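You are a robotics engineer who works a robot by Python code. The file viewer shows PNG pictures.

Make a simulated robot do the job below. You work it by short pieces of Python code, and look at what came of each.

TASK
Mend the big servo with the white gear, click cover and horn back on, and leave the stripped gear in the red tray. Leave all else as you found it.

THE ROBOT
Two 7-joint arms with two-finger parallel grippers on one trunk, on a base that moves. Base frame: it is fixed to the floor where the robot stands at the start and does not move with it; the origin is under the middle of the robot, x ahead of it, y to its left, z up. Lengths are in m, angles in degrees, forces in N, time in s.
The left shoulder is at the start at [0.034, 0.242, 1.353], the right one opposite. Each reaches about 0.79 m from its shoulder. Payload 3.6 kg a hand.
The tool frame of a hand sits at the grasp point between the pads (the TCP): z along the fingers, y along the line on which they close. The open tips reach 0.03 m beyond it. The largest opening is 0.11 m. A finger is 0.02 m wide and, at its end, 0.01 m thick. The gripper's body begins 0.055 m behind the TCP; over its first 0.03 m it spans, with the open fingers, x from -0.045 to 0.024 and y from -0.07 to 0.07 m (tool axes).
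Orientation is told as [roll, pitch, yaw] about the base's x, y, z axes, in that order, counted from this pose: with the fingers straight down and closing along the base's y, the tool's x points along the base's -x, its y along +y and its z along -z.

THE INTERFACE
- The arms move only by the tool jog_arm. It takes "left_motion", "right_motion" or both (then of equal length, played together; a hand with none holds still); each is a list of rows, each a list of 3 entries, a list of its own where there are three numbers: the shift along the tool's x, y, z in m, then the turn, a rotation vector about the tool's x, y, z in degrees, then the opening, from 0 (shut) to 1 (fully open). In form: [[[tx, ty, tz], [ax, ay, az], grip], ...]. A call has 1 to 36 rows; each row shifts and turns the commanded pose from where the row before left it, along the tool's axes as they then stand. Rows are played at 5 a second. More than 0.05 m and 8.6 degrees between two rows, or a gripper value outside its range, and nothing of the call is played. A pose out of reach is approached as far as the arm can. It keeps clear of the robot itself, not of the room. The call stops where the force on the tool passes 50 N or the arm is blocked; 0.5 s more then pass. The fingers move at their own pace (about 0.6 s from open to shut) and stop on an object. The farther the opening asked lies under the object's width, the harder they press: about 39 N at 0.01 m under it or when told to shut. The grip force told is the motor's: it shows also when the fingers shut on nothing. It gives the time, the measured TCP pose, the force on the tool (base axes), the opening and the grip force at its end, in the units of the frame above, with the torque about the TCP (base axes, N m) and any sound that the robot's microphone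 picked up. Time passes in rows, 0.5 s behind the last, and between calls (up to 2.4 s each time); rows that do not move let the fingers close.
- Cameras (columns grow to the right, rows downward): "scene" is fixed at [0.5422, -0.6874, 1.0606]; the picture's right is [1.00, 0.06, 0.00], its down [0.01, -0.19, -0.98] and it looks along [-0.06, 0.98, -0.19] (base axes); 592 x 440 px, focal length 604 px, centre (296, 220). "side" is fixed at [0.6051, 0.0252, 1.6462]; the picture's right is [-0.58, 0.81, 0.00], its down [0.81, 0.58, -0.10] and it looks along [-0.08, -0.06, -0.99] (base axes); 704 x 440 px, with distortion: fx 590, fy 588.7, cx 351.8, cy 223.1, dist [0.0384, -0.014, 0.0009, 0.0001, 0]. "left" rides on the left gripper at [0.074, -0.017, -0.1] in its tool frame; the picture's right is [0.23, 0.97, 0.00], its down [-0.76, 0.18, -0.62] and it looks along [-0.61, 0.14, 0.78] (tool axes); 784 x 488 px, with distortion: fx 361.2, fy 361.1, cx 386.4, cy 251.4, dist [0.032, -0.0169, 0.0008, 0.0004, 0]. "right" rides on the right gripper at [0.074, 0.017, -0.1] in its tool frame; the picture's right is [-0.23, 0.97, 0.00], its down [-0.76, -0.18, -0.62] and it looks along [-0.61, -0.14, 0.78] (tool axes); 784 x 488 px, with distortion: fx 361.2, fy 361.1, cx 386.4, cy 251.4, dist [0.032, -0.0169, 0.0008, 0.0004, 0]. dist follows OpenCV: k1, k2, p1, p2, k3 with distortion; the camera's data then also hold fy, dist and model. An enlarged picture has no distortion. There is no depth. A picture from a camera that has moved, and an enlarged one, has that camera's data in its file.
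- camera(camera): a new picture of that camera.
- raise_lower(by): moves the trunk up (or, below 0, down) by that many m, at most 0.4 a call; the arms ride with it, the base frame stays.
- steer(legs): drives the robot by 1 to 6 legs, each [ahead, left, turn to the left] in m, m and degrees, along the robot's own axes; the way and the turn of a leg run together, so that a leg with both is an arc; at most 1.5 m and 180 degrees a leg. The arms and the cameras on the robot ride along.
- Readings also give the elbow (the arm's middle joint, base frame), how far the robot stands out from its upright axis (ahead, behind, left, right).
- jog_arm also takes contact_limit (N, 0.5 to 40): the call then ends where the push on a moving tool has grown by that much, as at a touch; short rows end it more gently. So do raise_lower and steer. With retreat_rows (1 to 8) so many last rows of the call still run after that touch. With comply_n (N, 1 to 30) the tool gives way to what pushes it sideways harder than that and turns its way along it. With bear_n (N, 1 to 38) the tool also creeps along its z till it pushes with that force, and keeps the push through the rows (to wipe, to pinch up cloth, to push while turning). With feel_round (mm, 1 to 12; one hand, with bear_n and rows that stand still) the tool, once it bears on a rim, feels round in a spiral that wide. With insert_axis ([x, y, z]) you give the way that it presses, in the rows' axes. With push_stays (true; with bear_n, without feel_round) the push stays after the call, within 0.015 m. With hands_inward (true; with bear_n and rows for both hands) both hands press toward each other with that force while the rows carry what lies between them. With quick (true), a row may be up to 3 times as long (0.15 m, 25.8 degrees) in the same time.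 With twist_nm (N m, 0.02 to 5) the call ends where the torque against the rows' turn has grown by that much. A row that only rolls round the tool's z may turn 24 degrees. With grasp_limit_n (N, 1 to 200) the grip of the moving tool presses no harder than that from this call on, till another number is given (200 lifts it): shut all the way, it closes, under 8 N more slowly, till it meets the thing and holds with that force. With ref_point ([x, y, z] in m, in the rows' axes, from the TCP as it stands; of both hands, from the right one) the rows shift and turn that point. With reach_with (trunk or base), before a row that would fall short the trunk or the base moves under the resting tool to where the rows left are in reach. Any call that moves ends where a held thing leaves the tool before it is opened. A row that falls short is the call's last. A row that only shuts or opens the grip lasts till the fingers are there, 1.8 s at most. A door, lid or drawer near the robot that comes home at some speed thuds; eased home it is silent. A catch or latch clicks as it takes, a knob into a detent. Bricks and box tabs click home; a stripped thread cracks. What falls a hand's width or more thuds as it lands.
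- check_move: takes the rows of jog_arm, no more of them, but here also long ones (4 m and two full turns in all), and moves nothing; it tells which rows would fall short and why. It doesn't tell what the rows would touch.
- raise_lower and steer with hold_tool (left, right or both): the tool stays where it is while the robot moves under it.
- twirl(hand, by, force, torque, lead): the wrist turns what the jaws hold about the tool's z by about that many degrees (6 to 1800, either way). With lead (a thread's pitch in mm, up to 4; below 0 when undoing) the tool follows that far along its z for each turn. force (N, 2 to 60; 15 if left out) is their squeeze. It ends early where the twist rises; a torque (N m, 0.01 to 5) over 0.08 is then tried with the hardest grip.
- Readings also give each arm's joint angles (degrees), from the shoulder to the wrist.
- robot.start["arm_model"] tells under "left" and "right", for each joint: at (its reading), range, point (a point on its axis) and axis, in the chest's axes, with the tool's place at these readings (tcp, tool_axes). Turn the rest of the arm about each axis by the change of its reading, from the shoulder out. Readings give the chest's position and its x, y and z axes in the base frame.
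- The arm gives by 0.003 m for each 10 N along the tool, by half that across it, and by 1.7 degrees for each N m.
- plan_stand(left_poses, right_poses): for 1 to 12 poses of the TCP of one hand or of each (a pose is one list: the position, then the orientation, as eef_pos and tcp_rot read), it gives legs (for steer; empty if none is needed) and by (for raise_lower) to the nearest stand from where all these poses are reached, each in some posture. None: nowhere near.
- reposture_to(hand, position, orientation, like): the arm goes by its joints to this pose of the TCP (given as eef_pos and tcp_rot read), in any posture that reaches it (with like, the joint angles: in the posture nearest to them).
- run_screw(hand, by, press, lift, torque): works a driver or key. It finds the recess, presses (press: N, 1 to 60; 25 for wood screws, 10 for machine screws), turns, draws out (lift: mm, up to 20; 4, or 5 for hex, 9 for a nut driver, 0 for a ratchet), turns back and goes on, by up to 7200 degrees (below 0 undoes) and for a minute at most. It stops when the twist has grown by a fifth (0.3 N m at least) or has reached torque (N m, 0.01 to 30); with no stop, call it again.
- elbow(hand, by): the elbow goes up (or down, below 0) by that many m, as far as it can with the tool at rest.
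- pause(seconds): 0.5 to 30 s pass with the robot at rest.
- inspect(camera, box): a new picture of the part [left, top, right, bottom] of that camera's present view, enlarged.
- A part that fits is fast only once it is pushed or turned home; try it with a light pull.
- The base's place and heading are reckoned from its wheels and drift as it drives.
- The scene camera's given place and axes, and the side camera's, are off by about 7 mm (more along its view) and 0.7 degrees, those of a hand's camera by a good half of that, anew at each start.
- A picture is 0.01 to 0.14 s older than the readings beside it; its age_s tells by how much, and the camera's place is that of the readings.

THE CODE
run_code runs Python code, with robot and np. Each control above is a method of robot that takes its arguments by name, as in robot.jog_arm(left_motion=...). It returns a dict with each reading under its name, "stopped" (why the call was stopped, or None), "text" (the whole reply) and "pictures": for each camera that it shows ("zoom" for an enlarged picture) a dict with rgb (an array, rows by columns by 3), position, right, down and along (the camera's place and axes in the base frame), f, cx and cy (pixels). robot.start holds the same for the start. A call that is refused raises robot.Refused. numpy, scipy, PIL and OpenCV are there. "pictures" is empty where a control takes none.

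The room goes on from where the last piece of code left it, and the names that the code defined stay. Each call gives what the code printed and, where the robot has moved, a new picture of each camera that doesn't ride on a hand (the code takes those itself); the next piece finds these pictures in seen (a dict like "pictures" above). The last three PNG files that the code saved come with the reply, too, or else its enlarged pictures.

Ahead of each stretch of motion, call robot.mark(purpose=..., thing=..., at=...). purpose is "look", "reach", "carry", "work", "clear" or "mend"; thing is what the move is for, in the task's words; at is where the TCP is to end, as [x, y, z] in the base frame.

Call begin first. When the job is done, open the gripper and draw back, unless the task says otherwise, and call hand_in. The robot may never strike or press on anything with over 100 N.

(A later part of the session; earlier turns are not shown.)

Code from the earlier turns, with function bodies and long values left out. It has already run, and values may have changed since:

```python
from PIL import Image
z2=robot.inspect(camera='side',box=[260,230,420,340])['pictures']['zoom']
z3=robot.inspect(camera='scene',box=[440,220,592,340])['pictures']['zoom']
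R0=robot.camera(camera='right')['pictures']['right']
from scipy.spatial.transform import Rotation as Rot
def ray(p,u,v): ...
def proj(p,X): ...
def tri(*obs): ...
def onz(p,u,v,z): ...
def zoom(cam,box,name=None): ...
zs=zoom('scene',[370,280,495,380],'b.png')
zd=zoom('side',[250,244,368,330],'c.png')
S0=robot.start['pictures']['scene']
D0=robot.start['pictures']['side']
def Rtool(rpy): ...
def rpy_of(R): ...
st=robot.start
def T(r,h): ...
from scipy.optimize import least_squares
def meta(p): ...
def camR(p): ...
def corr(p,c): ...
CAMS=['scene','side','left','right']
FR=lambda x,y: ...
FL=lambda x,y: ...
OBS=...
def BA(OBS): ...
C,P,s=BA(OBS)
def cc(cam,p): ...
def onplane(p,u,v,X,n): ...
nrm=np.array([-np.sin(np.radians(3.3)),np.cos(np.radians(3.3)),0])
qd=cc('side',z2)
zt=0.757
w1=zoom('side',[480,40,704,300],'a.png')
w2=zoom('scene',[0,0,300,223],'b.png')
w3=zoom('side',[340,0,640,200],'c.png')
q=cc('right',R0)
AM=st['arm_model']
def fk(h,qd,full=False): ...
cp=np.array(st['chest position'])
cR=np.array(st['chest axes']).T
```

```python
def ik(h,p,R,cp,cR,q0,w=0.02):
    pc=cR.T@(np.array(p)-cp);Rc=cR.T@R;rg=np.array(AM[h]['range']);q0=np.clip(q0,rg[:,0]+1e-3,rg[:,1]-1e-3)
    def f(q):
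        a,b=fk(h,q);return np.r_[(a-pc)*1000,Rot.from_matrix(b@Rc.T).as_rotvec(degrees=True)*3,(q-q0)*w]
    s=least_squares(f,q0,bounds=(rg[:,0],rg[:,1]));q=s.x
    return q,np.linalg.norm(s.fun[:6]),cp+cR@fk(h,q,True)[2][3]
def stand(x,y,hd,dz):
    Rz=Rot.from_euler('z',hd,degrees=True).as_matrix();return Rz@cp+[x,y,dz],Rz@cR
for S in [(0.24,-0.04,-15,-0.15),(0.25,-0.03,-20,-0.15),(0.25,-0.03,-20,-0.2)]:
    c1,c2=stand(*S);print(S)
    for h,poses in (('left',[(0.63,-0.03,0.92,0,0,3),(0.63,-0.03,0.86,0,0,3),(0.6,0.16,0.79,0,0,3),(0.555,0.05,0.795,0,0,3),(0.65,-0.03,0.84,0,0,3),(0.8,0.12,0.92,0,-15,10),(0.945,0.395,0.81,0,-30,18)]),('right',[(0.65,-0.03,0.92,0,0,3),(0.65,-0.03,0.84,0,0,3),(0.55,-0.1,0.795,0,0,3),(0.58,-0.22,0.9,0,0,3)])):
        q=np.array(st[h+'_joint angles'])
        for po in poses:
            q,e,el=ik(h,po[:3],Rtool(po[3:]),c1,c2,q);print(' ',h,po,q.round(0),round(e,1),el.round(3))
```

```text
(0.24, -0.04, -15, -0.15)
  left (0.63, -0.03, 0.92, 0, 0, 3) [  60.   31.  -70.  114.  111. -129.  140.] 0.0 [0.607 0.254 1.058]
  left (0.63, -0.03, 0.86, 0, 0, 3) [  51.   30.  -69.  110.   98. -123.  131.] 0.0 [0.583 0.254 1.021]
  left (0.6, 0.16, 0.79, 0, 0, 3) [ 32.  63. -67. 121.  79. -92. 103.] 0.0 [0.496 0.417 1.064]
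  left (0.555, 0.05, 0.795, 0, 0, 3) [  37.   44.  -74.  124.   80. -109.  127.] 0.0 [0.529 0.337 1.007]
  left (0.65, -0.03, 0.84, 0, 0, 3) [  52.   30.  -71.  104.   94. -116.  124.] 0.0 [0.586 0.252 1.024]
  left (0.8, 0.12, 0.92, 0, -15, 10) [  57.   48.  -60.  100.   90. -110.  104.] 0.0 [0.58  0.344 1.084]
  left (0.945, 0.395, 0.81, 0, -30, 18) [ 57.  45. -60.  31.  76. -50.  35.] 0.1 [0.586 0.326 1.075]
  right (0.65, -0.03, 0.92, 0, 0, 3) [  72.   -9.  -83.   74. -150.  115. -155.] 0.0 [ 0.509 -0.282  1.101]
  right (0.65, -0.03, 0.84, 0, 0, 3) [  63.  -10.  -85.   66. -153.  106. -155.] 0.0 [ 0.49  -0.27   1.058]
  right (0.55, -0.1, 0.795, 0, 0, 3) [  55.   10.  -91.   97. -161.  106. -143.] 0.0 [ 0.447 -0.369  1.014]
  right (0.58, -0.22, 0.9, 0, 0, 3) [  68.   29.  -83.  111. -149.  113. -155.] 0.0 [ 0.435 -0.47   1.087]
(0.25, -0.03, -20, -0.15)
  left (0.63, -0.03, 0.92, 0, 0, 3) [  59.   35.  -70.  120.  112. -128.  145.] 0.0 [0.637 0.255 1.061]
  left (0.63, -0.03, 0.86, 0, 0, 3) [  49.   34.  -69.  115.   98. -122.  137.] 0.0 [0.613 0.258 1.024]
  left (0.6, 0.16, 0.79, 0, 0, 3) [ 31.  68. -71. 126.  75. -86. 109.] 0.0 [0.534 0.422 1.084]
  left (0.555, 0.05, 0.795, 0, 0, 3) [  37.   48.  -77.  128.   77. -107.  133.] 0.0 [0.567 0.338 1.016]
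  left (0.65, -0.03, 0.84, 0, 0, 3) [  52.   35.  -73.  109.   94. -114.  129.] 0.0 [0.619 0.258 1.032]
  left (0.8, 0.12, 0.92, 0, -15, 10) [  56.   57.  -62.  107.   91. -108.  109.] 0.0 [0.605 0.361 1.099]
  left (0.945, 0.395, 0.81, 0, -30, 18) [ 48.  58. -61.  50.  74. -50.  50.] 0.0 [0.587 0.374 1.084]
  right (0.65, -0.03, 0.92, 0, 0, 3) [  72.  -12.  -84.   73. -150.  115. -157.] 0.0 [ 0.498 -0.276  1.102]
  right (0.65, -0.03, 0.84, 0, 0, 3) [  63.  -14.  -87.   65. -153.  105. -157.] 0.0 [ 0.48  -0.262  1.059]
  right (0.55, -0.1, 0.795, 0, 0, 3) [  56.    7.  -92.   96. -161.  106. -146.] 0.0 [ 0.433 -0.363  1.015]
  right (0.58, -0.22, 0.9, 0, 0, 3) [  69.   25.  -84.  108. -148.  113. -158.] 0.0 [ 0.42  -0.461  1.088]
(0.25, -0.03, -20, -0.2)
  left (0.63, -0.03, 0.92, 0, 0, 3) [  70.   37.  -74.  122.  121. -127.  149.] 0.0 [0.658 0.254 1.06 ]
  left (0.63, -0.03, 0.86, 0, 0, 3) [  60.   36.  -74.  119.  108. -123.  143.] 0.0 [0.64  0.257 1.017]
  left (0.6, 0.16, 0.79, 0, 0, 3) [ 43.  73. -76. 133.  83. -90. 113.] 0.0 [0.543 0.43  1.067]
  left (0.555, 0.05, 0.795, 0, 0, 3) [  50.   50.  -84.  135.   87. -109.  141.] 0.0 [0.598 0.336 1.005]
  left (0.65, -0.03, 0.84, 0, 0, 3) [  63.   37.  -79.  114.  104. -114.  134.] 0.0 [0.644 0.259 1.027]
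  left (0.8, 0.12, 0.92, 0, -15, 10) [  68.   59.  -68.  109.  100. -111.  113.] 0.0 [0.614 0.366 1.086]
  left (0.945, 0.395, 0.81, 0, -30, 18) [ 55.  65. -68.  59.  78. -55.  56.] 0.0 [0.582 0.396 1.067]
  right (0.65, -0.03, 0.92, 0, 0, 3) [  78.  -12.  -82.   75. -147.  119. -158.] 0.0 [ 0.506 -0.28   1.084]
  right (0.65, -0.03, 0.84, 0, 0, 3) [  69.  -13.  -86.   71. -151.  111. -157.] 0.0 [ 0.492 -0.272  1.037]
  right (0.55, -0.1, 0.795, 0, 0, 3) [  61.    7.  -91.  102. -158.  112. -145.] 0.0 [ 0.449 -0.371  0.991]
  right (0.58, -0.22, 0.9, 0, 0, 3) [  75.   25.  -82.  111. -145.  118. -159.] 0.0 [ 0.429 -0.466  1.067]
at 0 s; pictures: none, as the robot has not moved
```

```python
for S in [(0.25,-0.09,-15,-0.15),(0.26,-0.09,-10,-0.15),(0.25,-0.08,-12,-0.15)]:
    c1,c2=stand(*S);print(S,'hands',[ (c1+c2@fk(h,st[h+'_joint angles'])[0]).round(3) for h in('left','right')])
    for h,poses in (('left',[(0.63,-0.03,0.92,0,0,3),(0.63,-0.03,0.86,0,0,3),(0.63,0.11,0.79,0,0,3),(0.65,0.15,0.88,0,0,3),(0.555,0.05,0.795,0,0,3),(0.65,-0.03,0.84,0,0,3),(0.8,0.12,0.92,0,-15,10),(0.94,0.393,0.80,0,-42,22)]),('right',[(0.65,-0.03,0.92,0,0,3),(0.65,-0.03,0.84,0,0,3),(0.55,-0.1,0.795,0,0,3),(0.52,-0.19,0.88,0,0,3)])):
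        q=np.array(st[h+'_joint angles'])
        for po in poses:
            q,e,el=ik(h,po[:3],Rtool(po[3:]),c1,c2,q);print(' ',h,po,q.round(0),round(e,1),el.round(3))
```

```text
(0.25, -0.09, -15, -0.15) hands [array([ 0.805, -0.011,  0.906]), array([ 0.554, -0.367,  0.855])]
  left (0.63, -0.03, 0.92, 0, 0, 3) [  56.   40.  -67.  123.  112. -128.  138.] 0.0 [0.6   0.254 1.06 ]
  left (0.63, -0.03, 0.86, 0, 0, 3) [  47.   39.  -66.  118.   98. -122.  129.] 0.0 [0.576 0.253 1.024]
  left (0.63, 0.11, 0.79, 0, 0, 3) [ 31.  61. -63. 118.  81. -93. 100.] 0.0 [0.507 0.361 1.056]
  left (0.65, 0.15, 0.88, 0, 0, 3) [ 39.  73. -57. 125.  98. -99.  98.] 0.0 [0.502 0.394 1.118]
  left (0.555, 0.05, 0.795, 0, 0, 3) [  29.   53.  -68.  129.   77. -105.  121.] 0.0 [0.507 0.333 1.021]
  left (0.65, -0.03, 0.84, 0, 0, 3) [  47.   38.  -67.  112.   94. -116.  122.] 0.0 [0.577 0.25  1.023]
  left (0.8, 0.12, 0.92, 0, -15, 10) [  51.   56.  -54.  104.   90. -108.   99.] 0.0 [0.563 0.331 1.088]
  left (0.94, 0.393, 0.8, 0, -42, 22) [ 48.  52. -62.  42.  57. -34.  53.] 0.0 [0.562 0.317 1.066]
  right (0.65, -0.03, 0.92, 0, 0, 3) [  72.  -17.  -83.   67. -151.  115. -153.] 0.0 [ 0.515 -0.286  1.103]
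  right (0.65, -0.03, 0.84, 0, 0, 3) [  62.  -19.  -86.   59. -154.  105. -154.] 0.0 [ 0.496 -0.273  1.062]
  right (0.55, -0.1, 0.795, 0, 0, 3) [  55.    1.  -93.   93. -162.  108. -140.] 0.0 [ 0.465 -0.376  1.01 ]
  right (0.52, -0.19, 0.88, 0, 0, 3) [  64.   19.  -89.  119. -157.  117. -139.] 0.0 [ 0.461 -0.473  1.057]
(0.26, -0.09, -10, -0.15) hands [array([0.806, 0.037, 0.906]), array([ 0.587, -0.339,  0.855])]
  left (0.63, -0.03, 0.92, 0, 0, 3) [  58.   34.  -70.  120.  112. -129.  137.] 0.0 [0.592 0.252 1.058]
  left (0.63, -0.03, 0.86, 0, 0, 3) [  49.   33.  -69.  115.   98. -123.  128.] 0.0 [0.568 0.251 1.02 ]
  left (0.63, 0.11, 0.79, 0, 0, 3) [ 34.  55. -64. 116.  82. -98.  99.] 0.0 [0.494 0.359 1.039]
  left (0.65, 0.15, 0.88, 0, 0, 3) [  43.   65.  -60.  123.   99. -105.   99.] 0.0 [0.494 0.392 1.097]
  left (0.555, 0.05, 0.795, 0, 0, 3) [  32.   48.  -71.  127.   78. -109.  120.] 0.0 [0.494 0.332 1.009]
  left (0.65, -0.03, 0.84, 0, 0, 3) [  49.   32.  -70.  109.   94. -118.  121.] 0.0 [0.568 0.247 1.018]
  left (0.8, 0.12, 0.92, 0, -15, 10) [  54.   49.  -56.  101.   89. -110.   98.] 0.0 [0.559 0.326 1.078]
  left (0.94, 0.393, 0.8, 0, -42, 22) [ 53.  46. -66.  37.  57. -34.  50.] 0.0 [0.562 0.31  1.063]
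  right (0.65, -0.03, 0.92, 0, 0, 3) [  71.  -10.  -83.   76. -152.  117. -148.] 0.0 [ 0.546 -0.3    1.096]
  right (0.65, -0.03, 0.84, 0, 0, 3) [  62.  -11.  -86.   69. -155.  107. -148.] 0.0 [ 0.525 -0.29   1.053]
  right (0.55, -0.1, 0.795, 0, 0, 3) [  54.    7.  -92.   99. -164.  109. -135.] 0.0 [ 0.492 -0.383  1.006]
  right (0.52, -0.19, 0.88, 0, 0, 3) [  62.   24.  -89.  125. -159.  118. -134.] 0.0 [ 0.489 -0.477  1.054]
(0.25, -0.08, -12, -0.15) hands [array([0.8  , 0.028, 0.906]), array([ 0.568, -0.341,  0.855])]
  left (0.63, -0.03, 0.92, 0, 0, 3) [  58.   35.  -69.  119.  112. -129.  137.] 0.0 [0.594 0.253 1.058]
  left (0.63, -0.03, 0.86, 0, 0, 3) [  49.   33.  -68.  114.   98. -123.  128.] 0.0 [0.569 0.252 1.021]
  left (0.63, 0.11, 0.79, 0, 0, 3) [ 34.  55. -63. 115.  82. -98. 100.] 0.0 [0.499 0.361 1.039]
  left (0.65, 0.15, 0.88, 0, 0, 3) [  43.   66.  -59.  122.   99. -105.  100.] 0.0 [0.499 0.395 1.097]
  left (0.555, 0.05, 0.795, 0, 0, 3) [  32.   48.  -70.  126.   79. -109.  121.] 0.0 [0.5   0.333 1.009]
  left (0.65, -0.03, 0.84, 0, 0, 3) [  49.   33.  -69.  108.   94. -118.  121.] 0.0 [0.569 0.248 1.018]
  left (0.8, 0.12, 0.92, 0, -15, 10) [  54.   50.  -56.  100.   89. -110.   99.] 0.0 [0.561 0.328 1.079]
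  left (0.94, 0.393, 0.8, 0, -42, 22) [ 53.  47. -65.  38.  57. -34.  52.] 0.0 [0.561 0.316 1.063]
  right (0.65, -0.03, 0.92, 0, 0, 3) [  71.  -12.  -83.   73. -151.  116. -151.] 0.0 [ 0.529 -0.293  1.099]
  right (0.65, -0.03, 0.84, 0, 0, 3) [  63.  -13.  -86.   65. -155.  106. -151.] 0.0 [ 0.509 -0.281  1.057]
  right (0.55, -0.1, 0.795, 0, 0, 3) [  54.    6.  -92.   97. -163.  108. -138.] 0.0 [ 0.475 -0.379  1.009]
  right (0.52, -0.19, 0.88, 0, 0, 3) [  63.   24.  -88.  122. -158.  117. -138.] 0.0 [ 0.468 -0.474  1.057]
at 0 s; pictures: none, as the robot has not moved
```

```python
def show(r,hs=('left','right')):
    print('t',r['clock'],'stopped:',r['stopped'])
    for h in hs:
        if h+'_eef_pos' in r: print(' ',h,r[h+'_eef_pos'],r[h+'_tcp_rot'],'F',r[h+'_ft_force'],'T',r[h+'_ft_torque'],'w',r[h+'_gripper_width'],'g',r[h+'_grasp_force'],'q',r[h+'_joint angles'],'el',r[h+'_elbow'])
robot.mark(purpose='reach',thing='horn',at=[0.631,-0.030,0.866])
r=robot.steer(legs=[[0.257,-0.053,-12]]);print(r['text'])
La=robot.camera(camera='left')['pictures']['left'];Image.fromarray(La['rgb']).save('a.png')
Ra=robot.camera(camera='right')['pictures']['right'];Image.fromarray(Ra['rgb']).save('b.png')
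rA=r
```

```text
clock: 3.6
left_eef_pos: [0.7932, 0.0326, 1.0572]
left_tcp_rot: [0.0, 0.1, -11.6]
left_ft_force: [-0.5, 0.0, 0.3]
left_ft_torque: [-0.02, 0.01, -0.03]
left_gripper_width: 0.1098
left_grasp_force: 0.0
left_joint angles: [55.0, 28.2, -48.3, 81.6, 101.1, -130.4, 84.0]
left_elbow: [0.5906, 0.2287, 1.197]
right_eef_pos: [0.5656, -0.3381, 1.007]
right_tcp_rot: [0.0, 0.0, -11.7]
right_ft_force: [0.0, 1.5, 0.3]
right_ft_torque: [0.03, -0.01, 0.0]
right_gripper_width: 0.1101
right_grasp_force: 0.1
right_joint angles: [56.1, 45.8, -76.9, 115.7, -152.1, 107.2, -146.7]
right_elbow: [0.3835, -0.5598, 1.216]
trunk travel left (down, up): [-0.467, 0.296]
robot x, y, heading: [0.2466, -0.0759, -11.7]
stands out: [0.564, 0.294, 0.449, 0.513]
chest position: [0.2604, -0.0822, 1.3529]
chest axes: [[0.9787, -0.2013, -0.0398], [0.2014, 0.9795, 0.0003], [0.0389, -0.0083, 0.9992]]
at 4 s; pictures: scene, side, a.png, b.png
```

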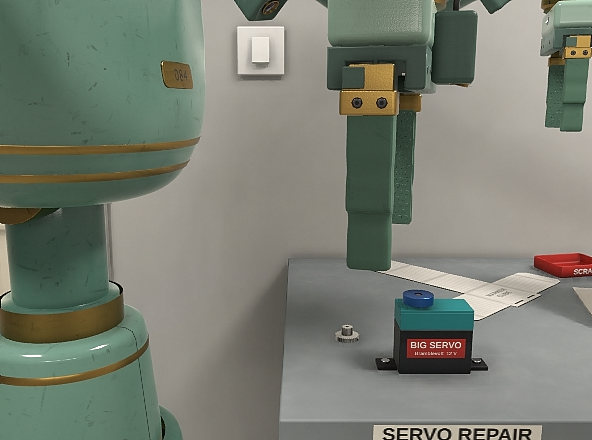

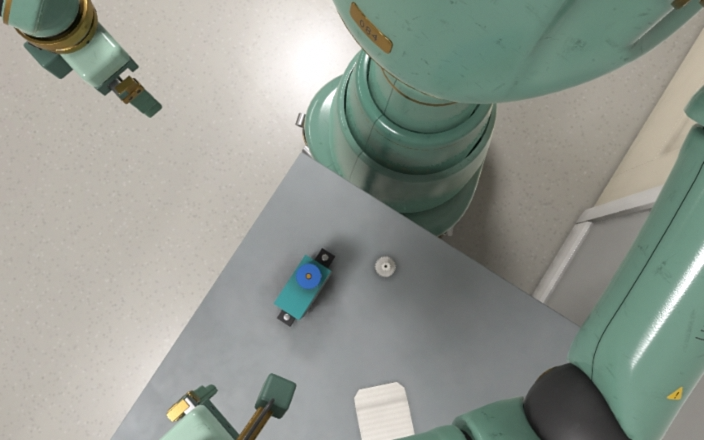

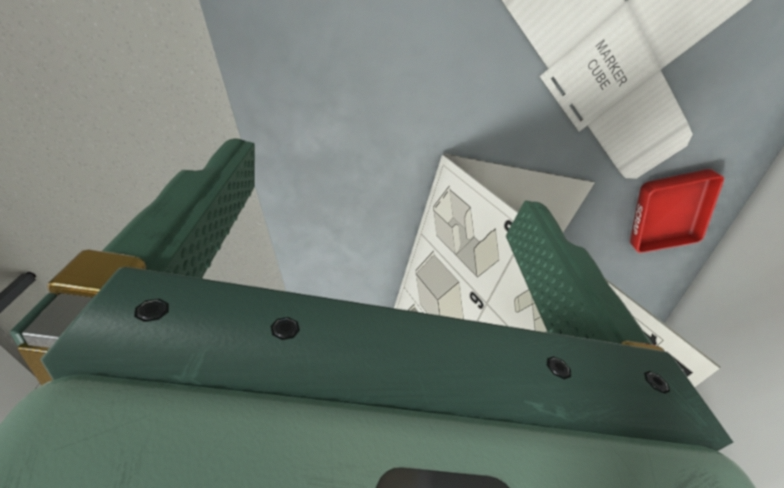

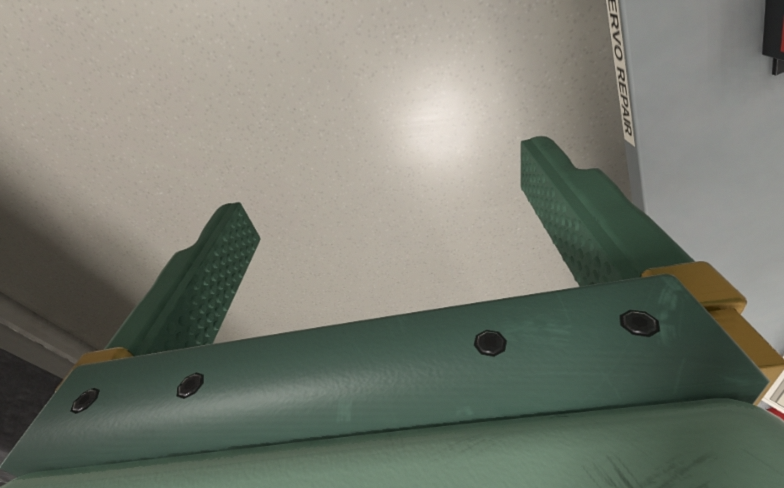

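```python
h1=zoom('left',[400,100,784,400],'a.png')
h2=zoom('scene',[320,190,450,287]);h3=zoom('scene',[494,75,592,148])
Image.fromarray(np.hstack([h2['rgb'],h3['rgb']])).save('b.png')
h4=zoom('side',[80,55,200,130]);h5=zoom('side',[135,360,255,435])
Image.fromarray(np.hstack([h4['rgb'],h5['rgb']])).save('c.png')
h6=zoom('right',[580,0,784,160])
print(tri((cc('scene',z3),521,248),(cc('left',La),594,182)))
print(tri((cc('scene',z3),480,171),(cc('left',La),643,184)))
print(tri((cc('scene',z3),381,131),(cc('left',La),722,172)))
print(tri((cc('scene',z3),553,122),(cc('left',La),703,240)))
print(onz(cc('left',La),443,155,0.759),onz(cc('left',La),395,308,0.759))
```

```text
(array([0.9218, 0.2849, 0.761 ]), [0.0014, 0.0014])
(array([0.9138, 0.3254, 0.7847]), [0.0042, 0.0042])
(array([0.8962, 0.4065, 0.7833]), [0.003, 0.003])
(array([0.9932, 0.4432, 0.7797]), [0.0034, 0.0034])
[0.891  0.0993 0.759 ] [1.153  0.0541 0.759 ]
at 4 s; pictures: a.png, b.png, c.png
```

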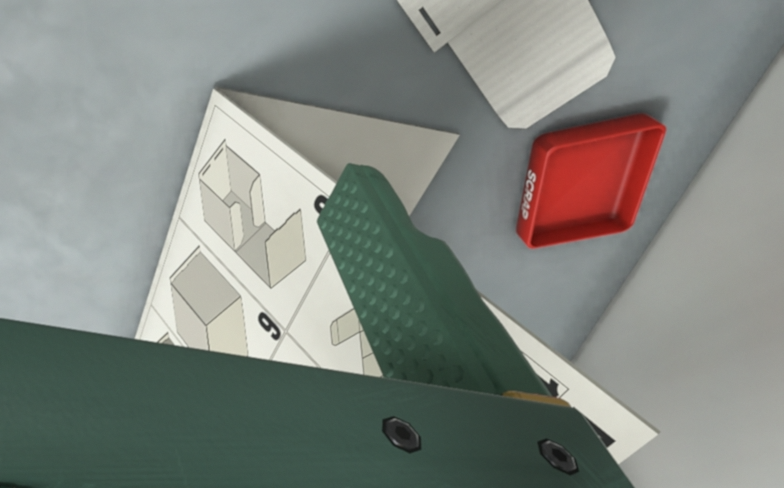

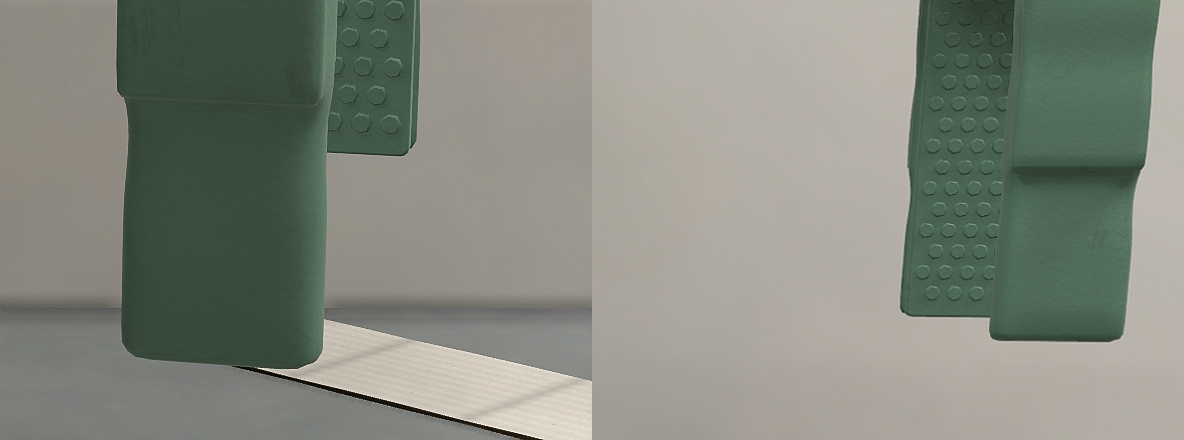

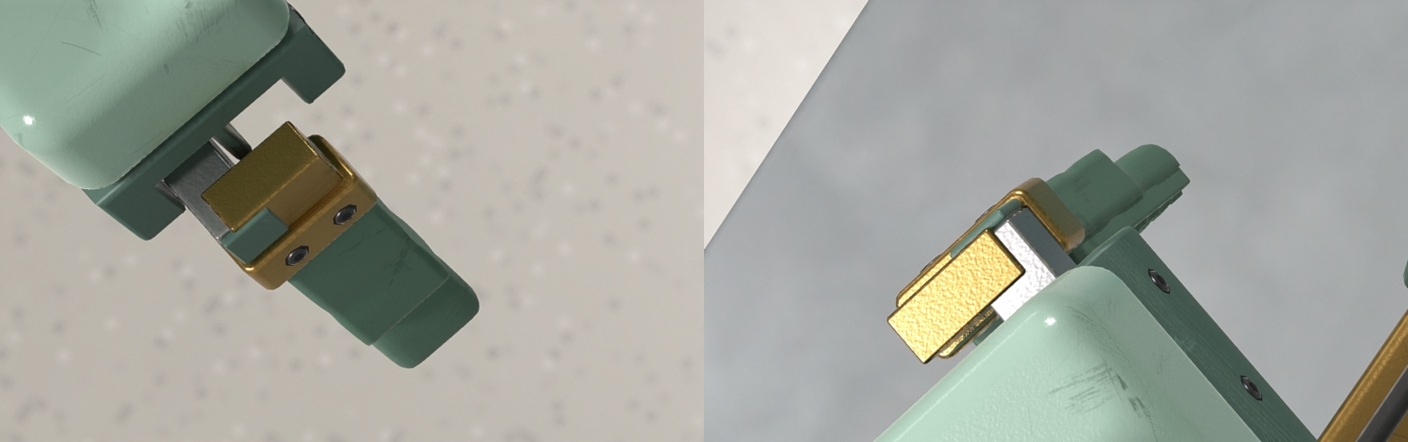

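```python
q=cc('left',La)
a=onz(q,443,155,0.76);b=onz(q,594,182,0.76);n=np.cross(b-a,[0,0,1])
print(a,b,onplane(q,720,368,a,n))
q=cc('left',h1)
print('tray rim',[onz(q,*uv,0.78) for uv in [(546,148),(668,122),(633,228),(527,249)]])
pr,Rr=T(rA,'right');pl,Rl=T(rA,'left')
FR=lambda x,y:pr+Rr@np.array([x,y,0.03]); FL=lambda x,y:pl+Rl@np.array([x,y,0.03])
print(proj(cc('scene',h2),FR(0,-0.064)),(218,363)); print(proj(cc('scene',h2),FR(-0.01,0.055)),(409,156))
print(proj(cc('scene',h3),FL(0,-0.064)),(1060-592,341)); print(proj(cc('scene',h3),FL(0.01,0.055)),(903-592,316))
print(proj(cc('side',h4),FR(0,0.064)),(447,341)); print(proj(cc('side',h5),FL(0.01,-0.055)),(1191-704,181))
```

```text
[0.8906 0.0991 0.76  ] [0.9208 0.2857 0.76  ] [0.9143 0.2456 1.0224]
tray rim [array([0.92  , 0.3401, 0.78  ]), array([0.8973, 0.4155, 0.78  ]), array([0.9892, 0.4433, 0.78  ]), array([1.0128, 0.3687, 0.78  ])]
[213.6149 340.815 ] (218, 363)
[407.2418 141.726 ] (409, 156)
[454.7991 331.146 ] (468, 341)
[307.1172 307.5493] (311, 316)
[447.3664 342.6044] (447, 341)
[505.4517 189.1416] (487, 181)
at 4 s; pictures: none, as the robot has not moved
```

```python
r=robot.raise_lower(by=-0.15,hold_tool='right');print(r['text'])
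last=r
```

```text
clock: 6.4
left_eef_pos: [0.794, 0.0335, 0.9071]
left_tcp_rot: [0.0, 0.0, -11.6]
left_ft_force: [-1.2, -0.2, 0.0]
left_ft_torque: [-0.01, 0.0, -0.01]
left_gripper_width: 0.1098
left_grasp_force: 0.1
left_joint angles: [72.4, 39.6, -72.2, 92.1, 107.3, -111.9, 85.7]
left_elbow: [0.6289, 0.2702, 1.1]
right_eef_pos: [0.5659, -0.3383, 1.0074]
right_tcp_rot: [0.0, -0.1, -11.7]
right_ft_force: [0.6, -0.2, 0.8]
right_ft_torque: [0.0, 0.0, 0.02]
right_gripper_width: 0.1101
right_grasp_force: 0.0
right_joint angles: [78.0, 49.5, -68.8, 131.3, -141.9, 128.9, -147.4]
right_elbow: [0.4347, -0.5867, 1.1364]
trunk travel left (down, up): [-0.317, 0.446]
robot x, y, heading: [0.2465, -0.0759, -11.7]
stands out: [0.568, 0.294, 0.493, 0.532]
chest position: [0.2948, -0.088, 1.2039]
chest axes: [[0.9708, -0.1995, -0.1334], [0.2013, 0.9795, 0.0001], [0.1307, -0.0269, 0.9911]]
at 6 s; pictures: scene, side
```

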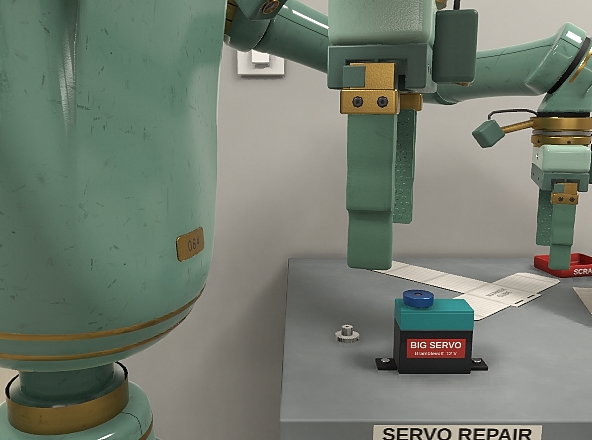

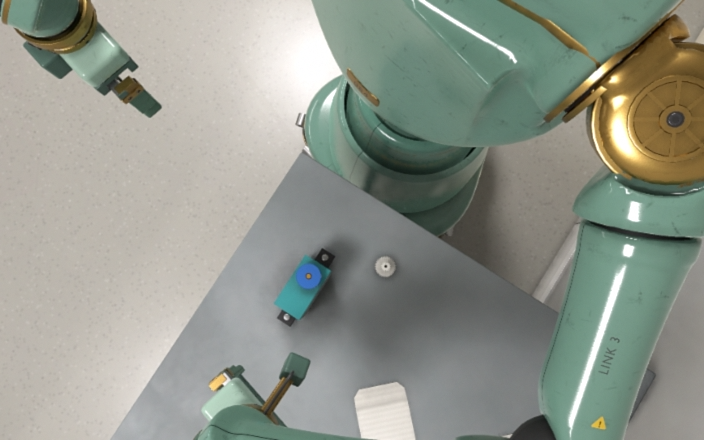

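```python
from scipy.spatial.transform import Slerp
def smooth_path(pts,rad=0.03,n=400):
    pts=[np.array(p,float) for p in pts];out=[pts[0]];idx=[0.]
    for i in range(1,len(pts)-1):
        a,b,c=pts[i-1],pts[i],pts[i+1];la,lc=np.linalg.norm(a-b),np.linalg.norm(c-b)
        rr=rad[i-1] if hasattr(rad,'__len__') else rad
        ra,rc=min(rr,la*0.5),min(rr,lc*0.5)
        A=b+(a-b)/la*ra;Cc=b+(c-b)/lc*rc
        for t in np.linspace(0,1,15):
            out.append((1-t)**2*A+2*t*(1-t)*b+t*t*Cc);idx.append((1-t)**2*(i-ra/la)+2*t*(1-t)*i+t*t*(i+rc/lc))
    out.append(pts[-1]);idx.append(len(pts)-1.)
    out=np.array(out);s=np.r_[0,np.cumsum(np.linalg.norm(np.diff(out,axis=0),axis=1)+1e-9)]
    return out,s,np.array(idx)
GR={'left':1.0,'right':1.0}
def plan(h,wps,n,rad=0.03,start=None,ease=True,pre=0,post=0):
    """wps: (pos,rpy or None,grip or None)"""
    p0,R0_=start if start else T(last,h)
    Ps=[p0];Rs=[R0_];Gs=[GR[h]]
    for p,o,g in wps:
        Ps.append(np.array(p,float));Rs.append(Rs[-1] if o is None else Rtool(o));Gs.append(Gs[-1] if g is None else g)
    out,s,idx=smooth_path(Ps,rad)
    sl=Slerp(np.arange(len(Rs)),Rot.from_matrix(np.array(Rs)))
    rows=[[[0,0,0],[0,0,0],GR[h]] for _ in range(pre)];p,R=p0,R0_
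    for k in range(1,n+1):
        t=k/n;u=(0.5-0.5*np.cos(np.pi*t)) if ease else t
        ss=u*s[-1];pp=np.array([np.interp(ss,s,out[:,j]) for j in range(3)]);ii=min(np.interp(ss,s,idx),len(Rs)-1)
        RR=sl(ii).as_matrix();g=float(np.interp(ii,np.arange(len(Gs)),Gs))
        rows.append([(R.T@(pp-p)).tolist(),Rot.from_matrix(R.T@RR).as_rotvec(degrees=True).tolist(),g]);p,R=pp,RR
    rows+=[[[0,0,0],[0,0,0],Gs[-1]] for _ in range(post)]
    assert max(np.linalg.norm(r[0]) for r in rows)<0.05 and max(np.linalg.norm(r[1]) for r in rows)<8.6,(max(np.linalg.norm(r[0]) for r in rows),max(np.linalg.norm(r[1]) for r in rows))
    return rows
def run(left=None,right=None,quiet=False,**kw):
    global last
    a={}
    if left: a['left_motion']=left
    if right: a['right_motion']=right
    r=robot.jog_arm(**a,**kw);last=r
    if left: GR['left']=left[-1][2]
    if right: GR['right']=right[-1][2]
    if not quiet:
        show(r,[h for h,m in(('left',left),('right',right)) if m])
        ex=[l for l in r['text'].split('\n') if not any(l.startswith(k) for k in('clock','left_','right_','trunk','robot x','stands','chest'))]
        if ex: print('  >>',ex)
    return r
def rel(h,d,n=1,g=None,post=0):
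    R=T(last,h)[1];g=GR[h] if g is None else g
    return [[(R.T@np.array(d,float)/n).tolist(),[0,0,0],g] for _ in range(n)]+[[[0,0,0],[0,0,0],g] for _ in range(post)]
def pic(cam,name=None):
    p=robot.camera(camera=cam)['pictures'][cam]
    if name: Image.fromarray(p['rgb']).save(name)
    return p
def zoomat(cam,X,w,name=None):
    p=pic(cam);u,v=proj(cc(cam,p),X);H,W=p['rgb'].shape[:2];hh=w*H/W
    l=np.clip(u-w/2,0,W-w);t=np.clip(v-hh/2,0,H-hh)
    return zoom(cam,[l,t,l+w,t+hh],name)
YAW=3.2
rows=plan('left',[([0.631,-0.030,0.907],[0,0,YAW],0.47),([0.631,-0.030,0.888],None,None)],9,rad=0.02)
print(robot.check_move(left_motion=rows)['text'])
robot.mark(purpose='reach',thing='horn',at=[0.631,-0.030,0.865])
r=run(left=rows)
rB=r
Lb=pic('left','a.png');k1=zoomat('left',P['horn'],260,'b.png');k2=zoomat('scene',P['horn']+[0.01,0,0.005],99,'c.png')
```

```text
every row is in reach
t 8.7 stopped: None
  left [0.633, -0.0309, 0.8881] [0.3, -0.1, 3.1] F [0.4, 0.1, -0.5] T [0.03, 0.0, -0.01] w 0.0518 g 0.0 q [72.0, 37.1, -86.0, 121.4, 102.5, -110.7, 134.1] el [0.6273, 0.2589, 1.0868]
  >> ["left joints allow a turn about the tool's z of: [320.0, -40.0]"]
at 9 s; pictures: scene, side, a.png, b.png, c.png
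```

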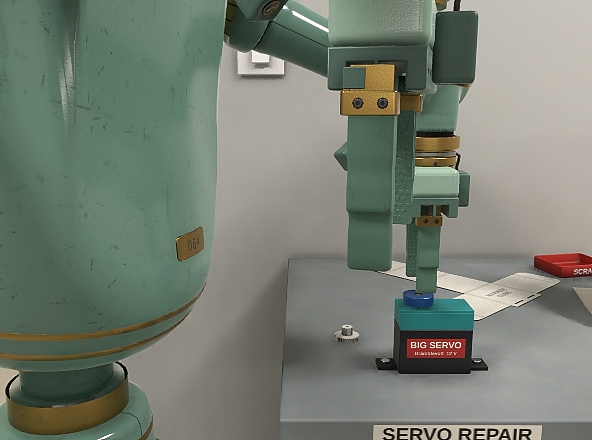

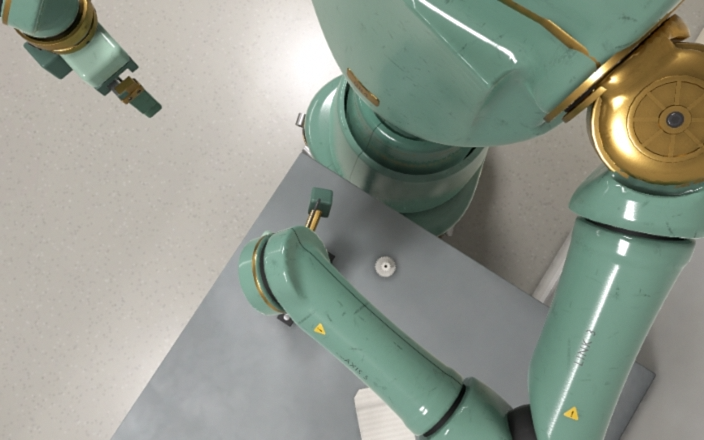

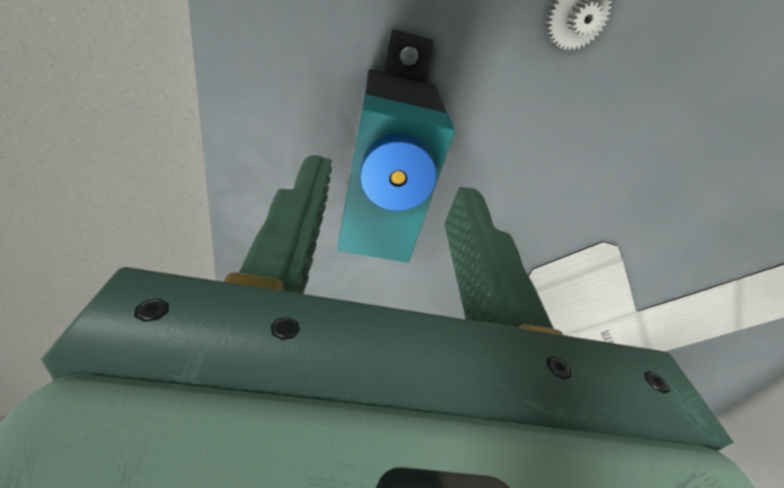

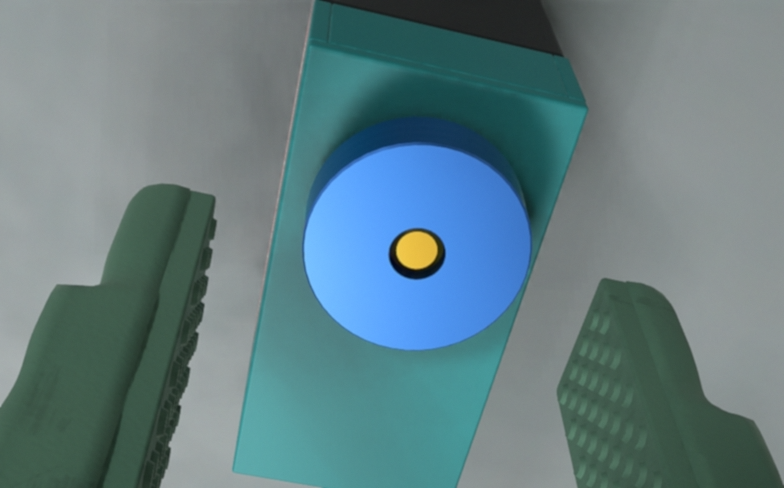

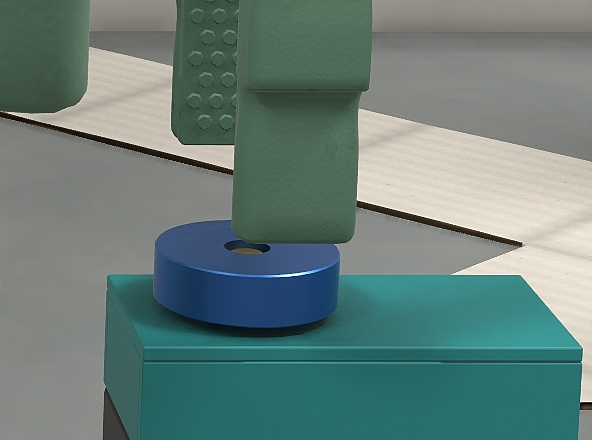

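```python
def now():
    global last
    r=robot.camera(camera='left')
    if 'left_eef_pos' in r: last=r
    return r
r=now();print(r['text'])
print(Lb['position'],k1['position'],r['pictures']['left']['position'],rB['pictures'].keys())
k3=zoom('left',[520,0,650,81],'a.png');k4=zoom('left',[330,20,490,140],'b.png')
```

```text
taken
[ 0.5605 -0.052   0.9893] [ 0.5605 -0.052   0.9893] [ 0.5605 -0.052   0.9893] dict_keys([])
at 9 s; pictures: a.png, b.png
```

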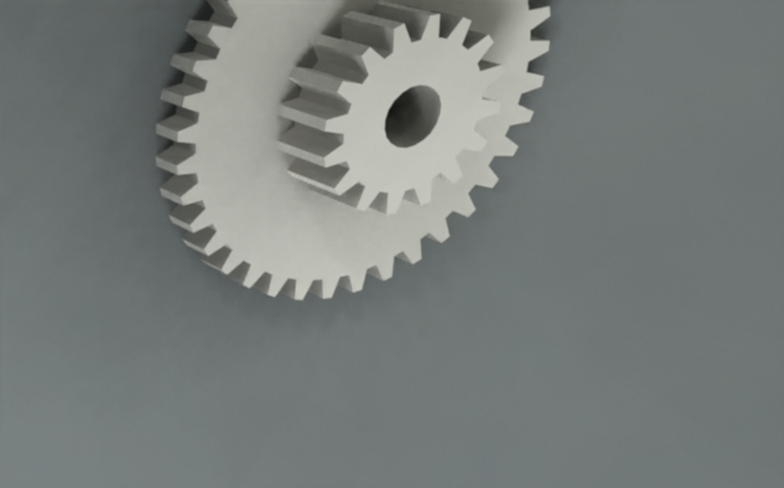

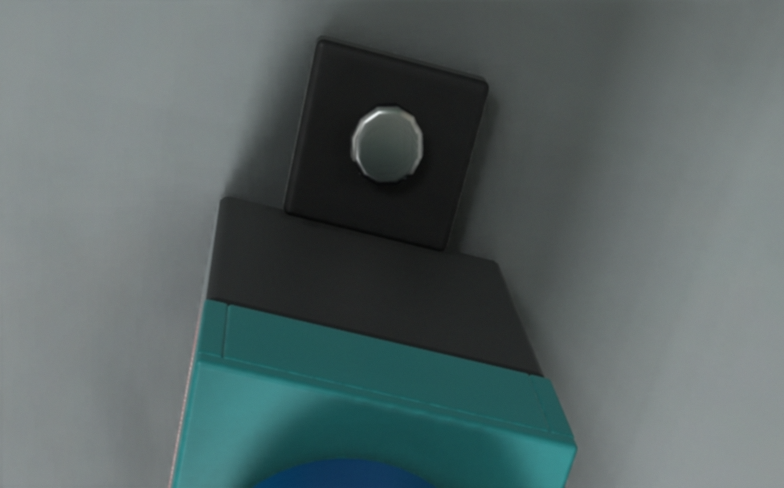

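```python
CT={}
for h in('left','right'):
    p,R=T(st,h);c=st['pictures'][h];CT[h]=(R.T@(c['position']-p),R.T@camR(c));print(h,CT[h][0])
    p,R=T(rA,h);c=La if h=='left' else Ra;print(R.T@(c['position']-p),Rot.from_matrix(R.T@camR(c)@CT[h][1].T).as_rotvec(degrees=True))
def tcp_from(h,c):
    R=camR(c)@CT[h][1].T;return c['position']-R@CT[h][0],R
p,R=tcp_from('left',Lb);print(p,rpy_of(R))
OLD=list(OBS)
OBS2=[]
OBS2+=[('scene',meta(h2),218,363,FR(0,-0.064),0.001),('scene',meta(h2),409,156,FR(-0.0097,0.055),0.001),('scene',meta(h3),468,341,FL(0,-0.064),0.001),('scene',meta(h3),311,316,FL(0.0097,0.055),0.001),('side',meta(h4),447,341,FR(0,0.064),0.001),('side',meta(h5),487,181,FL(0.0097,-0.055),0.001)]
pl,Rl=p,R
OBS2+=[('scene',meta(k2),297,243,FL(0,-0.0349),0.0005),('scene',meta(k2),179,144,FL(0.0097,0.0259),0.0005)]
OBS2+=[('left',meta(k1),417,253,'horn',0.0003),('left',meta(k1),310,43,'c00',0.0004),('left',meta(k1),587,108,'c01',0.0004),('left',meta(k1),233,471,'c10',0.0004),('left',meta(Lb),410,261,'c11',0.0005),('left',meta(k4),387.5,145,'bolt',0.0004),('left',meta(k3),412.5,116.5,'gear',0.0003)]
OBS2+=[('scene',meta(k2),247,246.5,'horn',0.0003),('left',meta(La),594,182,'card',0.0015),('scene',meta(z3),521,248,'card',0.0015)]
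def BA2():
    ALL=[o+(0,) for o in OLD]+[o+(1,) for o in OBS2]
    names=sorted({o[4] for o in ALL if isinstance(o[4],str)})
    X0=[tri(*[(cc(o[0],o[1]),o[2],o[3]) for o in ALL if isinstance(o[4],str) and o[4]==n])[0] for n in names]
    pre=[]
    for cam,p,u,v,n,s,e in ALL:
        o,d=ray(p,u,v);M=camR(p);pre.append((o,M,M.T@d))
    def res(x):
        Cx={c:x[6*i:6*i+6] for i,c in enumerate(CAMS)};off=x[24:27];Px={n:x[27+3*i:30+3*i] for i,n in enumerate(names)}
        Rz=Rot.from_euler('z',off[2]).as_matrix();t=np.array([off[0],off[1],0])
        r=list(off/np.array([0.004,0.004,0.007]));RC={c:Rot.from_rotvec(Cx[c][3:]).as_matrix() for c in CAMS}
        for c in CAMS:
            s=1.2 if c in('scene','side') else 0.6
            r+=list(Cx[c]/(s*np.array([0.004,0.004,0.007,0.007,0.007,0.007])))
        for (cam,p,u,v,n,s,e),(o,M,dc) in zip(ALL,pre):
            o=o+M@Cx[cam][:3];d=M@RC[cam]@dc
            if isinstance(n,str): X=Px[n]
            else: X=n if e else Rz@n+t
            if not e and cam in('left','right'): o=Rz@o+t;d=Rz@d
            r+=list(np.cross(X-o,d)/s)
        return np.array(r)
    s=least_squares(res,np.r_[np.concatenate([C[c] for c in CAMS]),np.zeros(3),np.ravel(X0)]);x=s.x
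    print('cost',s.cost,'off',x[24:27]);print(np.linalg.norm(s.fun[27:].reshape(-1,3),axis=1).round(1))
    Cn={c:x[6*i:6*i+6] for i,c in enumerate(CAMS)};Pn={n:x[27+3*i:30+3*i] for i,n in enumerate(names)}
    for c in Cn: print(c,Cn[c][:3]*1000,np.degrees(Cn[c][3:]))
    for n in Pn: print(n,Pn[n])
    return Cn,Pn
C,P=BA2()
```

```text
left [ 0.0728 -0.0186 -0.1   ]
[ 0.0733 -0.0175 -0.0987] [ 0.069   0.2016 -0.0134]
right [ 0.0736  0.0187 -0.1016]
[ 0.0735  0.018  -0.0992] [-0.0654  0.1095 -0.1177]
[ 0.6318 -0.029   0.8891] [0.2337 0.2163 3.1512]
cost 21.187084392141617 off [-0.0004  0.0022  0.0019]
[0.7 0.1 0.4 1.4 0.7 0.7 0.4 0.5 0.2 0.4 0.2 0.5 0.7 1.6 0.4 0.3 0.6 0.1
 0.6 0.3 0.1 0.1 0.1 0.1 0.1 0.1 0.1 0.4 0.8 0.6 0.7 1.9 1.1 0.4 0.2 0.5
 0.6 0.5 1.5 2.  0.5 1.  0.5 0.5 0.1 0.6 0.1 2.  0.3 0.4 0.1 0.5 0.5]
scene [-5.2256  4.8985  6.8597] [-0.1661 -0.5078 -0.218 ]
side [ 0.9646 -0.2234 -3.7148] [-0.1201  0.0004 -0.6942]
left [-0.8412  0.9992 -3.6891] [-0.3354 -0.0717 -0.0016]
right [1.8028 0.2587 5.6975] [-0.0522  0.0594  0.0297]
bolt [ 0.5961 -0.0284  0.7675]
c00 [ 0.6099 -0.0483  0.8333]
c01 [ 0.6074 -0.0065  0.8332]
c10 [ 0.6894 -0.0434  0.8336]
c11 [ 0.6868 -0.0017  0.8335]
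card [0.9213 0.2856 0.7632]
gear [0.5542 0.0524 0.7761]
horn [ 0.6308 -0.0262  0.846 ]
tc [ 0.4868 -0.1538  0.7573]
tf [0.4485 0.4602 0.7568]
at 9 s; pictures: none, as the robot has not moved
```

```python
def tcp(h): return tcp_from(h,pic(h))
rows=plan('left',[([0.6308,-0.0262,0.879],[0,0,YAW],0.42),([0.6308,-0.0262,0.866],None,0.40)],4,rad=0.005,start=tcp('left'))
rows+=[[[0,0,0],[0,0,0],0.18]]
r=run(left=rows)
p,R=tcp('left');print(p,rpy_of(R))
k5=zoomat('left',P['horn'],260,'b.png');k6=zoomat('scene',P['horn']+[0.01,0,0.005],99,'c.png')
```

```text
t 10.3 stopped: None
  left [0.6294, -0.0267, 0.8666] [-0.3, 0.2, 3.1] F [0.1, -1.3, 2.6] T [-0.05, 0.03, 0.03] w 0.0327 g 38.4 q [67.1, 37.7, -85.0, 120.2, 97.5, -109.0, 131.2] el [0.6168, 0.2669, 1.0705]
  >> ["left joints allow a turn about the tool's z of: [320.0, -40.0]"]
[ 0.6285 -0.0267  0.8656] [-0.3387  0.391   3.1064]
at 10 s; pictures: scene, side, b.png, c.png
```

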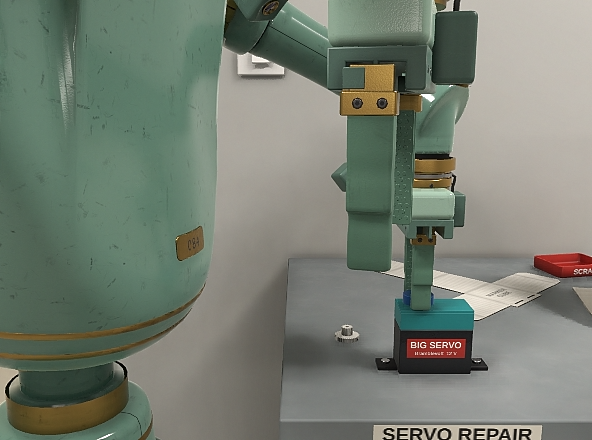

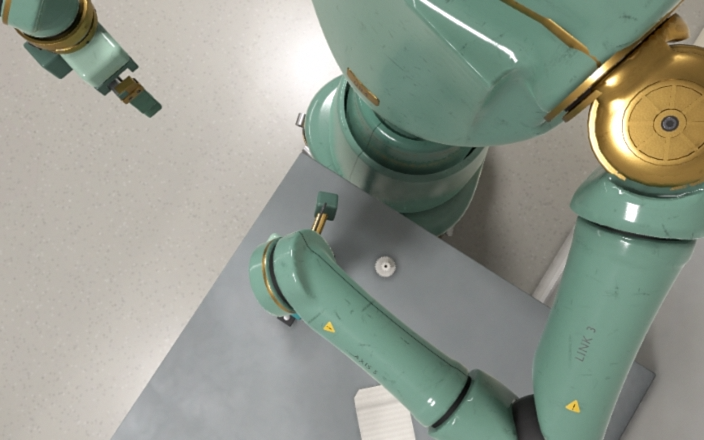

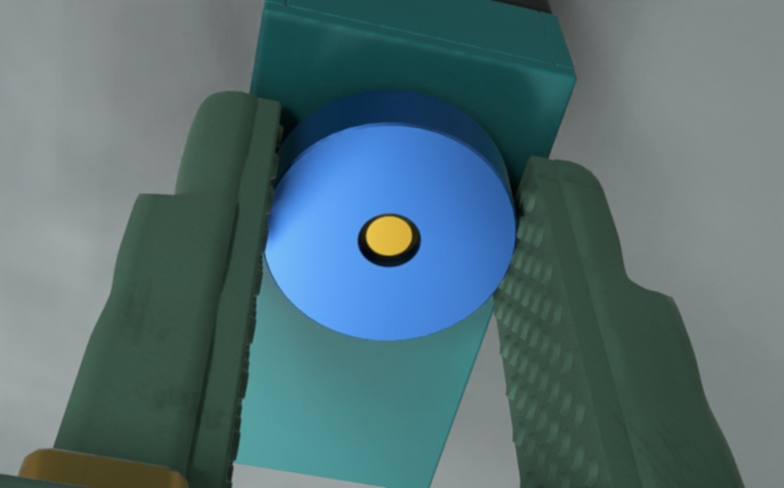

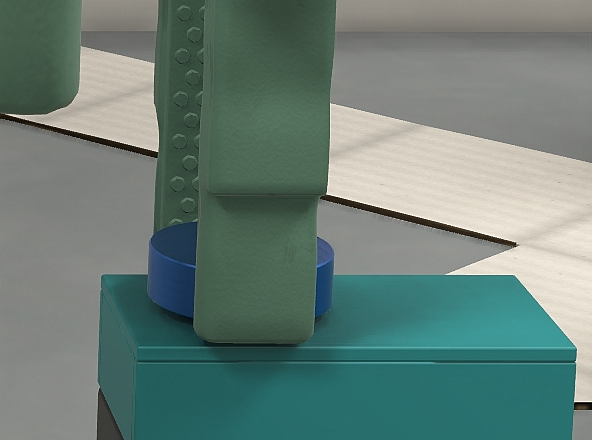

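```python
HORN_GRASP=(np.array(last['left_eef_pos']),tcp('left'))
robot.mark(purpose='work',thing='horn',at=[0.630,-0.0265,0.892])
rows=[[[0,0,-d],[0,0,0],GR['left']] for d in (0.002,0.003,0.003,0.004,0.005,0.005,0.004)]
r=run(left=rows)
p,R=tcp('left');print(p,rpy_of(R))
k7=zoom('left',[270,90,530,252],'b.png');k8=zoom('scene',[375,255,474,329],'c.png')
```

```text
t 12.2 stopped: None
  left [0.6305, -0.0275, 0.889] [-0.2, -0.3, 3.2] F [0.3, 0.1, 0.4] T [-0.01, 0.0, 0.02] w 0.0327 g 39.3 q [70.9, 37.9, -85.1, 122.5, 101.8, -111.1, 134.3] el [0.6291, 0.2631, 1.0856]
  >> ["left joints allow a turn about the tool's z of: [320.0, -40.0]", 'heard: pop']
[ 0.6292 -0.0258  0.8894] [-0.2414  0.0012  3.1513]
at 12 s; pictures: scene, side, b.png, c.png
```

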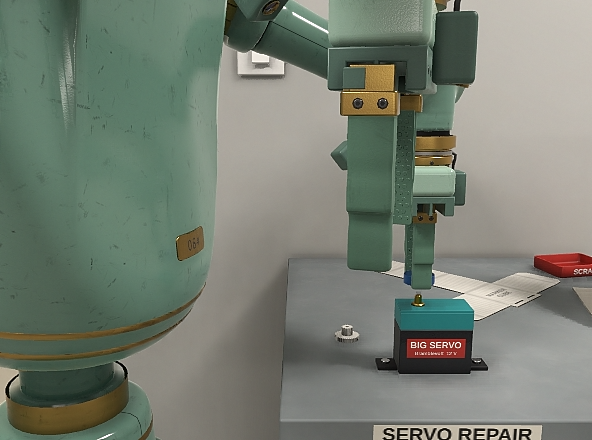

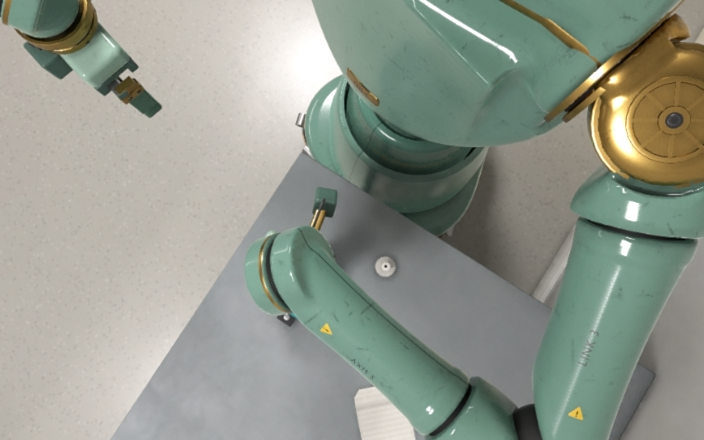

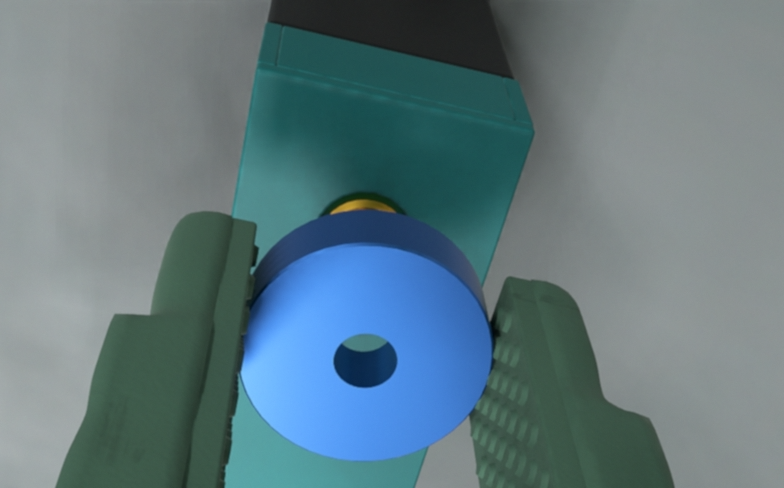

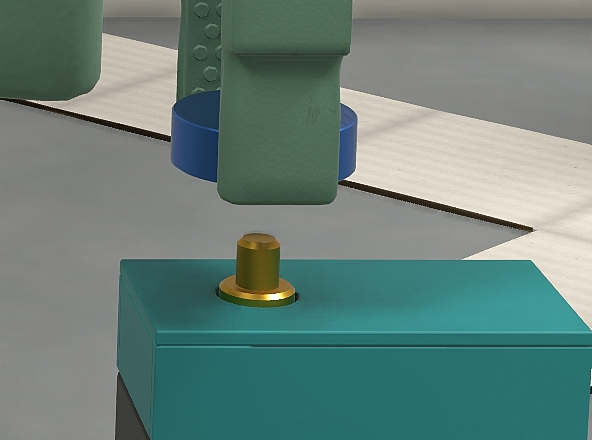

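```python
def sim(h,rows,start=None,q=None):
    p,R=start if start else T(last,h);q=np.array(last[h+'_joint angles']) if q is None else q
    c1=np.array(last['chest position']);c2=np.array(last['chest axes']).T;els=[]
    for d,a,g in rows:
        p=p+R@np.array(d);R=R@Rot.from_rotvec(a,degrees=True).as_matrix()
        q,e,el=ik(h,p,R,c1,c2,q);els.append(np.r_[el,e])
    els=np.array(els);print('end q',q.round(0),'elbow end',els[-1,:3].round(3),'max y',els[:,1].max().round(3),'err',els[:,3].max().round(1));return (p,R),q
for tgt in ([0.625,0.135],[0.66,0.08],[0.72,0.065]):
    rows=plan('left',[(tgt+[0.89],None,None),(tgt+[0.797],None,None)],8);s_,q_=sim('left',rows)
    rows=plan('left',[(tgt+[0.85],None,None),([0.73,0.135,0.88],None,None)],8,start=s_);sim('left',rows,s_,q_)
rows=plan('left',[([0.554,0.052,0.89],None,None),([0.554,0.052,0.797],None,None)],8);sim('left',rows)
rows=plan('left',[([0.80,0.1,0.92],[0,-25,5],None),([0.83,0.35,0.9],[0,-35,15],None),([0.94,0.385,0.81],[0,-35,17],None)],20);sim('left',rows)
```

```text
end q [ 52.  65. -84. 123.  79. -85. 102.] elbow end [0.528 0.387 1.093] max y 0.4 err 0.0
end q [ 67.  61. -77. 111. 101. -98.  94.] elbow end [0.565 0.369 1.12 ] max y 0.395 err 0.0
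end q [ 55.  54. -82. 115.  84. -92. 106.] elbow end [0.563 0.342 1.065] max y 0.352 err 0.0
end q [ 66.  61. -76. 111. 101. -99.  94.] elbow end [0.564 0.369 1.116] max y 0.369 err 0.0
end q [ 58.  47. -78. 102.  88. -93.  98.] elbow end [0.585 0.312 1.059] max y 0.324 err 0.0
end q [  65.   61.  -74.  111.  101. -100.   94.] elbow end [0.563 0.369 1.114] max y 0.369 err 0.0
end q [ 52.  51. -91. 131.  74. -98. 128.] elbow end [0.557 0.336 1.048] max y 0.34 err 0.0
end q [ 62.  55. -76.  50.  72. -40.  47.] elbow end [0.574 0.346 1.089] max y 0.43 err 0.0
at 12 s; pictures: none, as the robot has not moved
```

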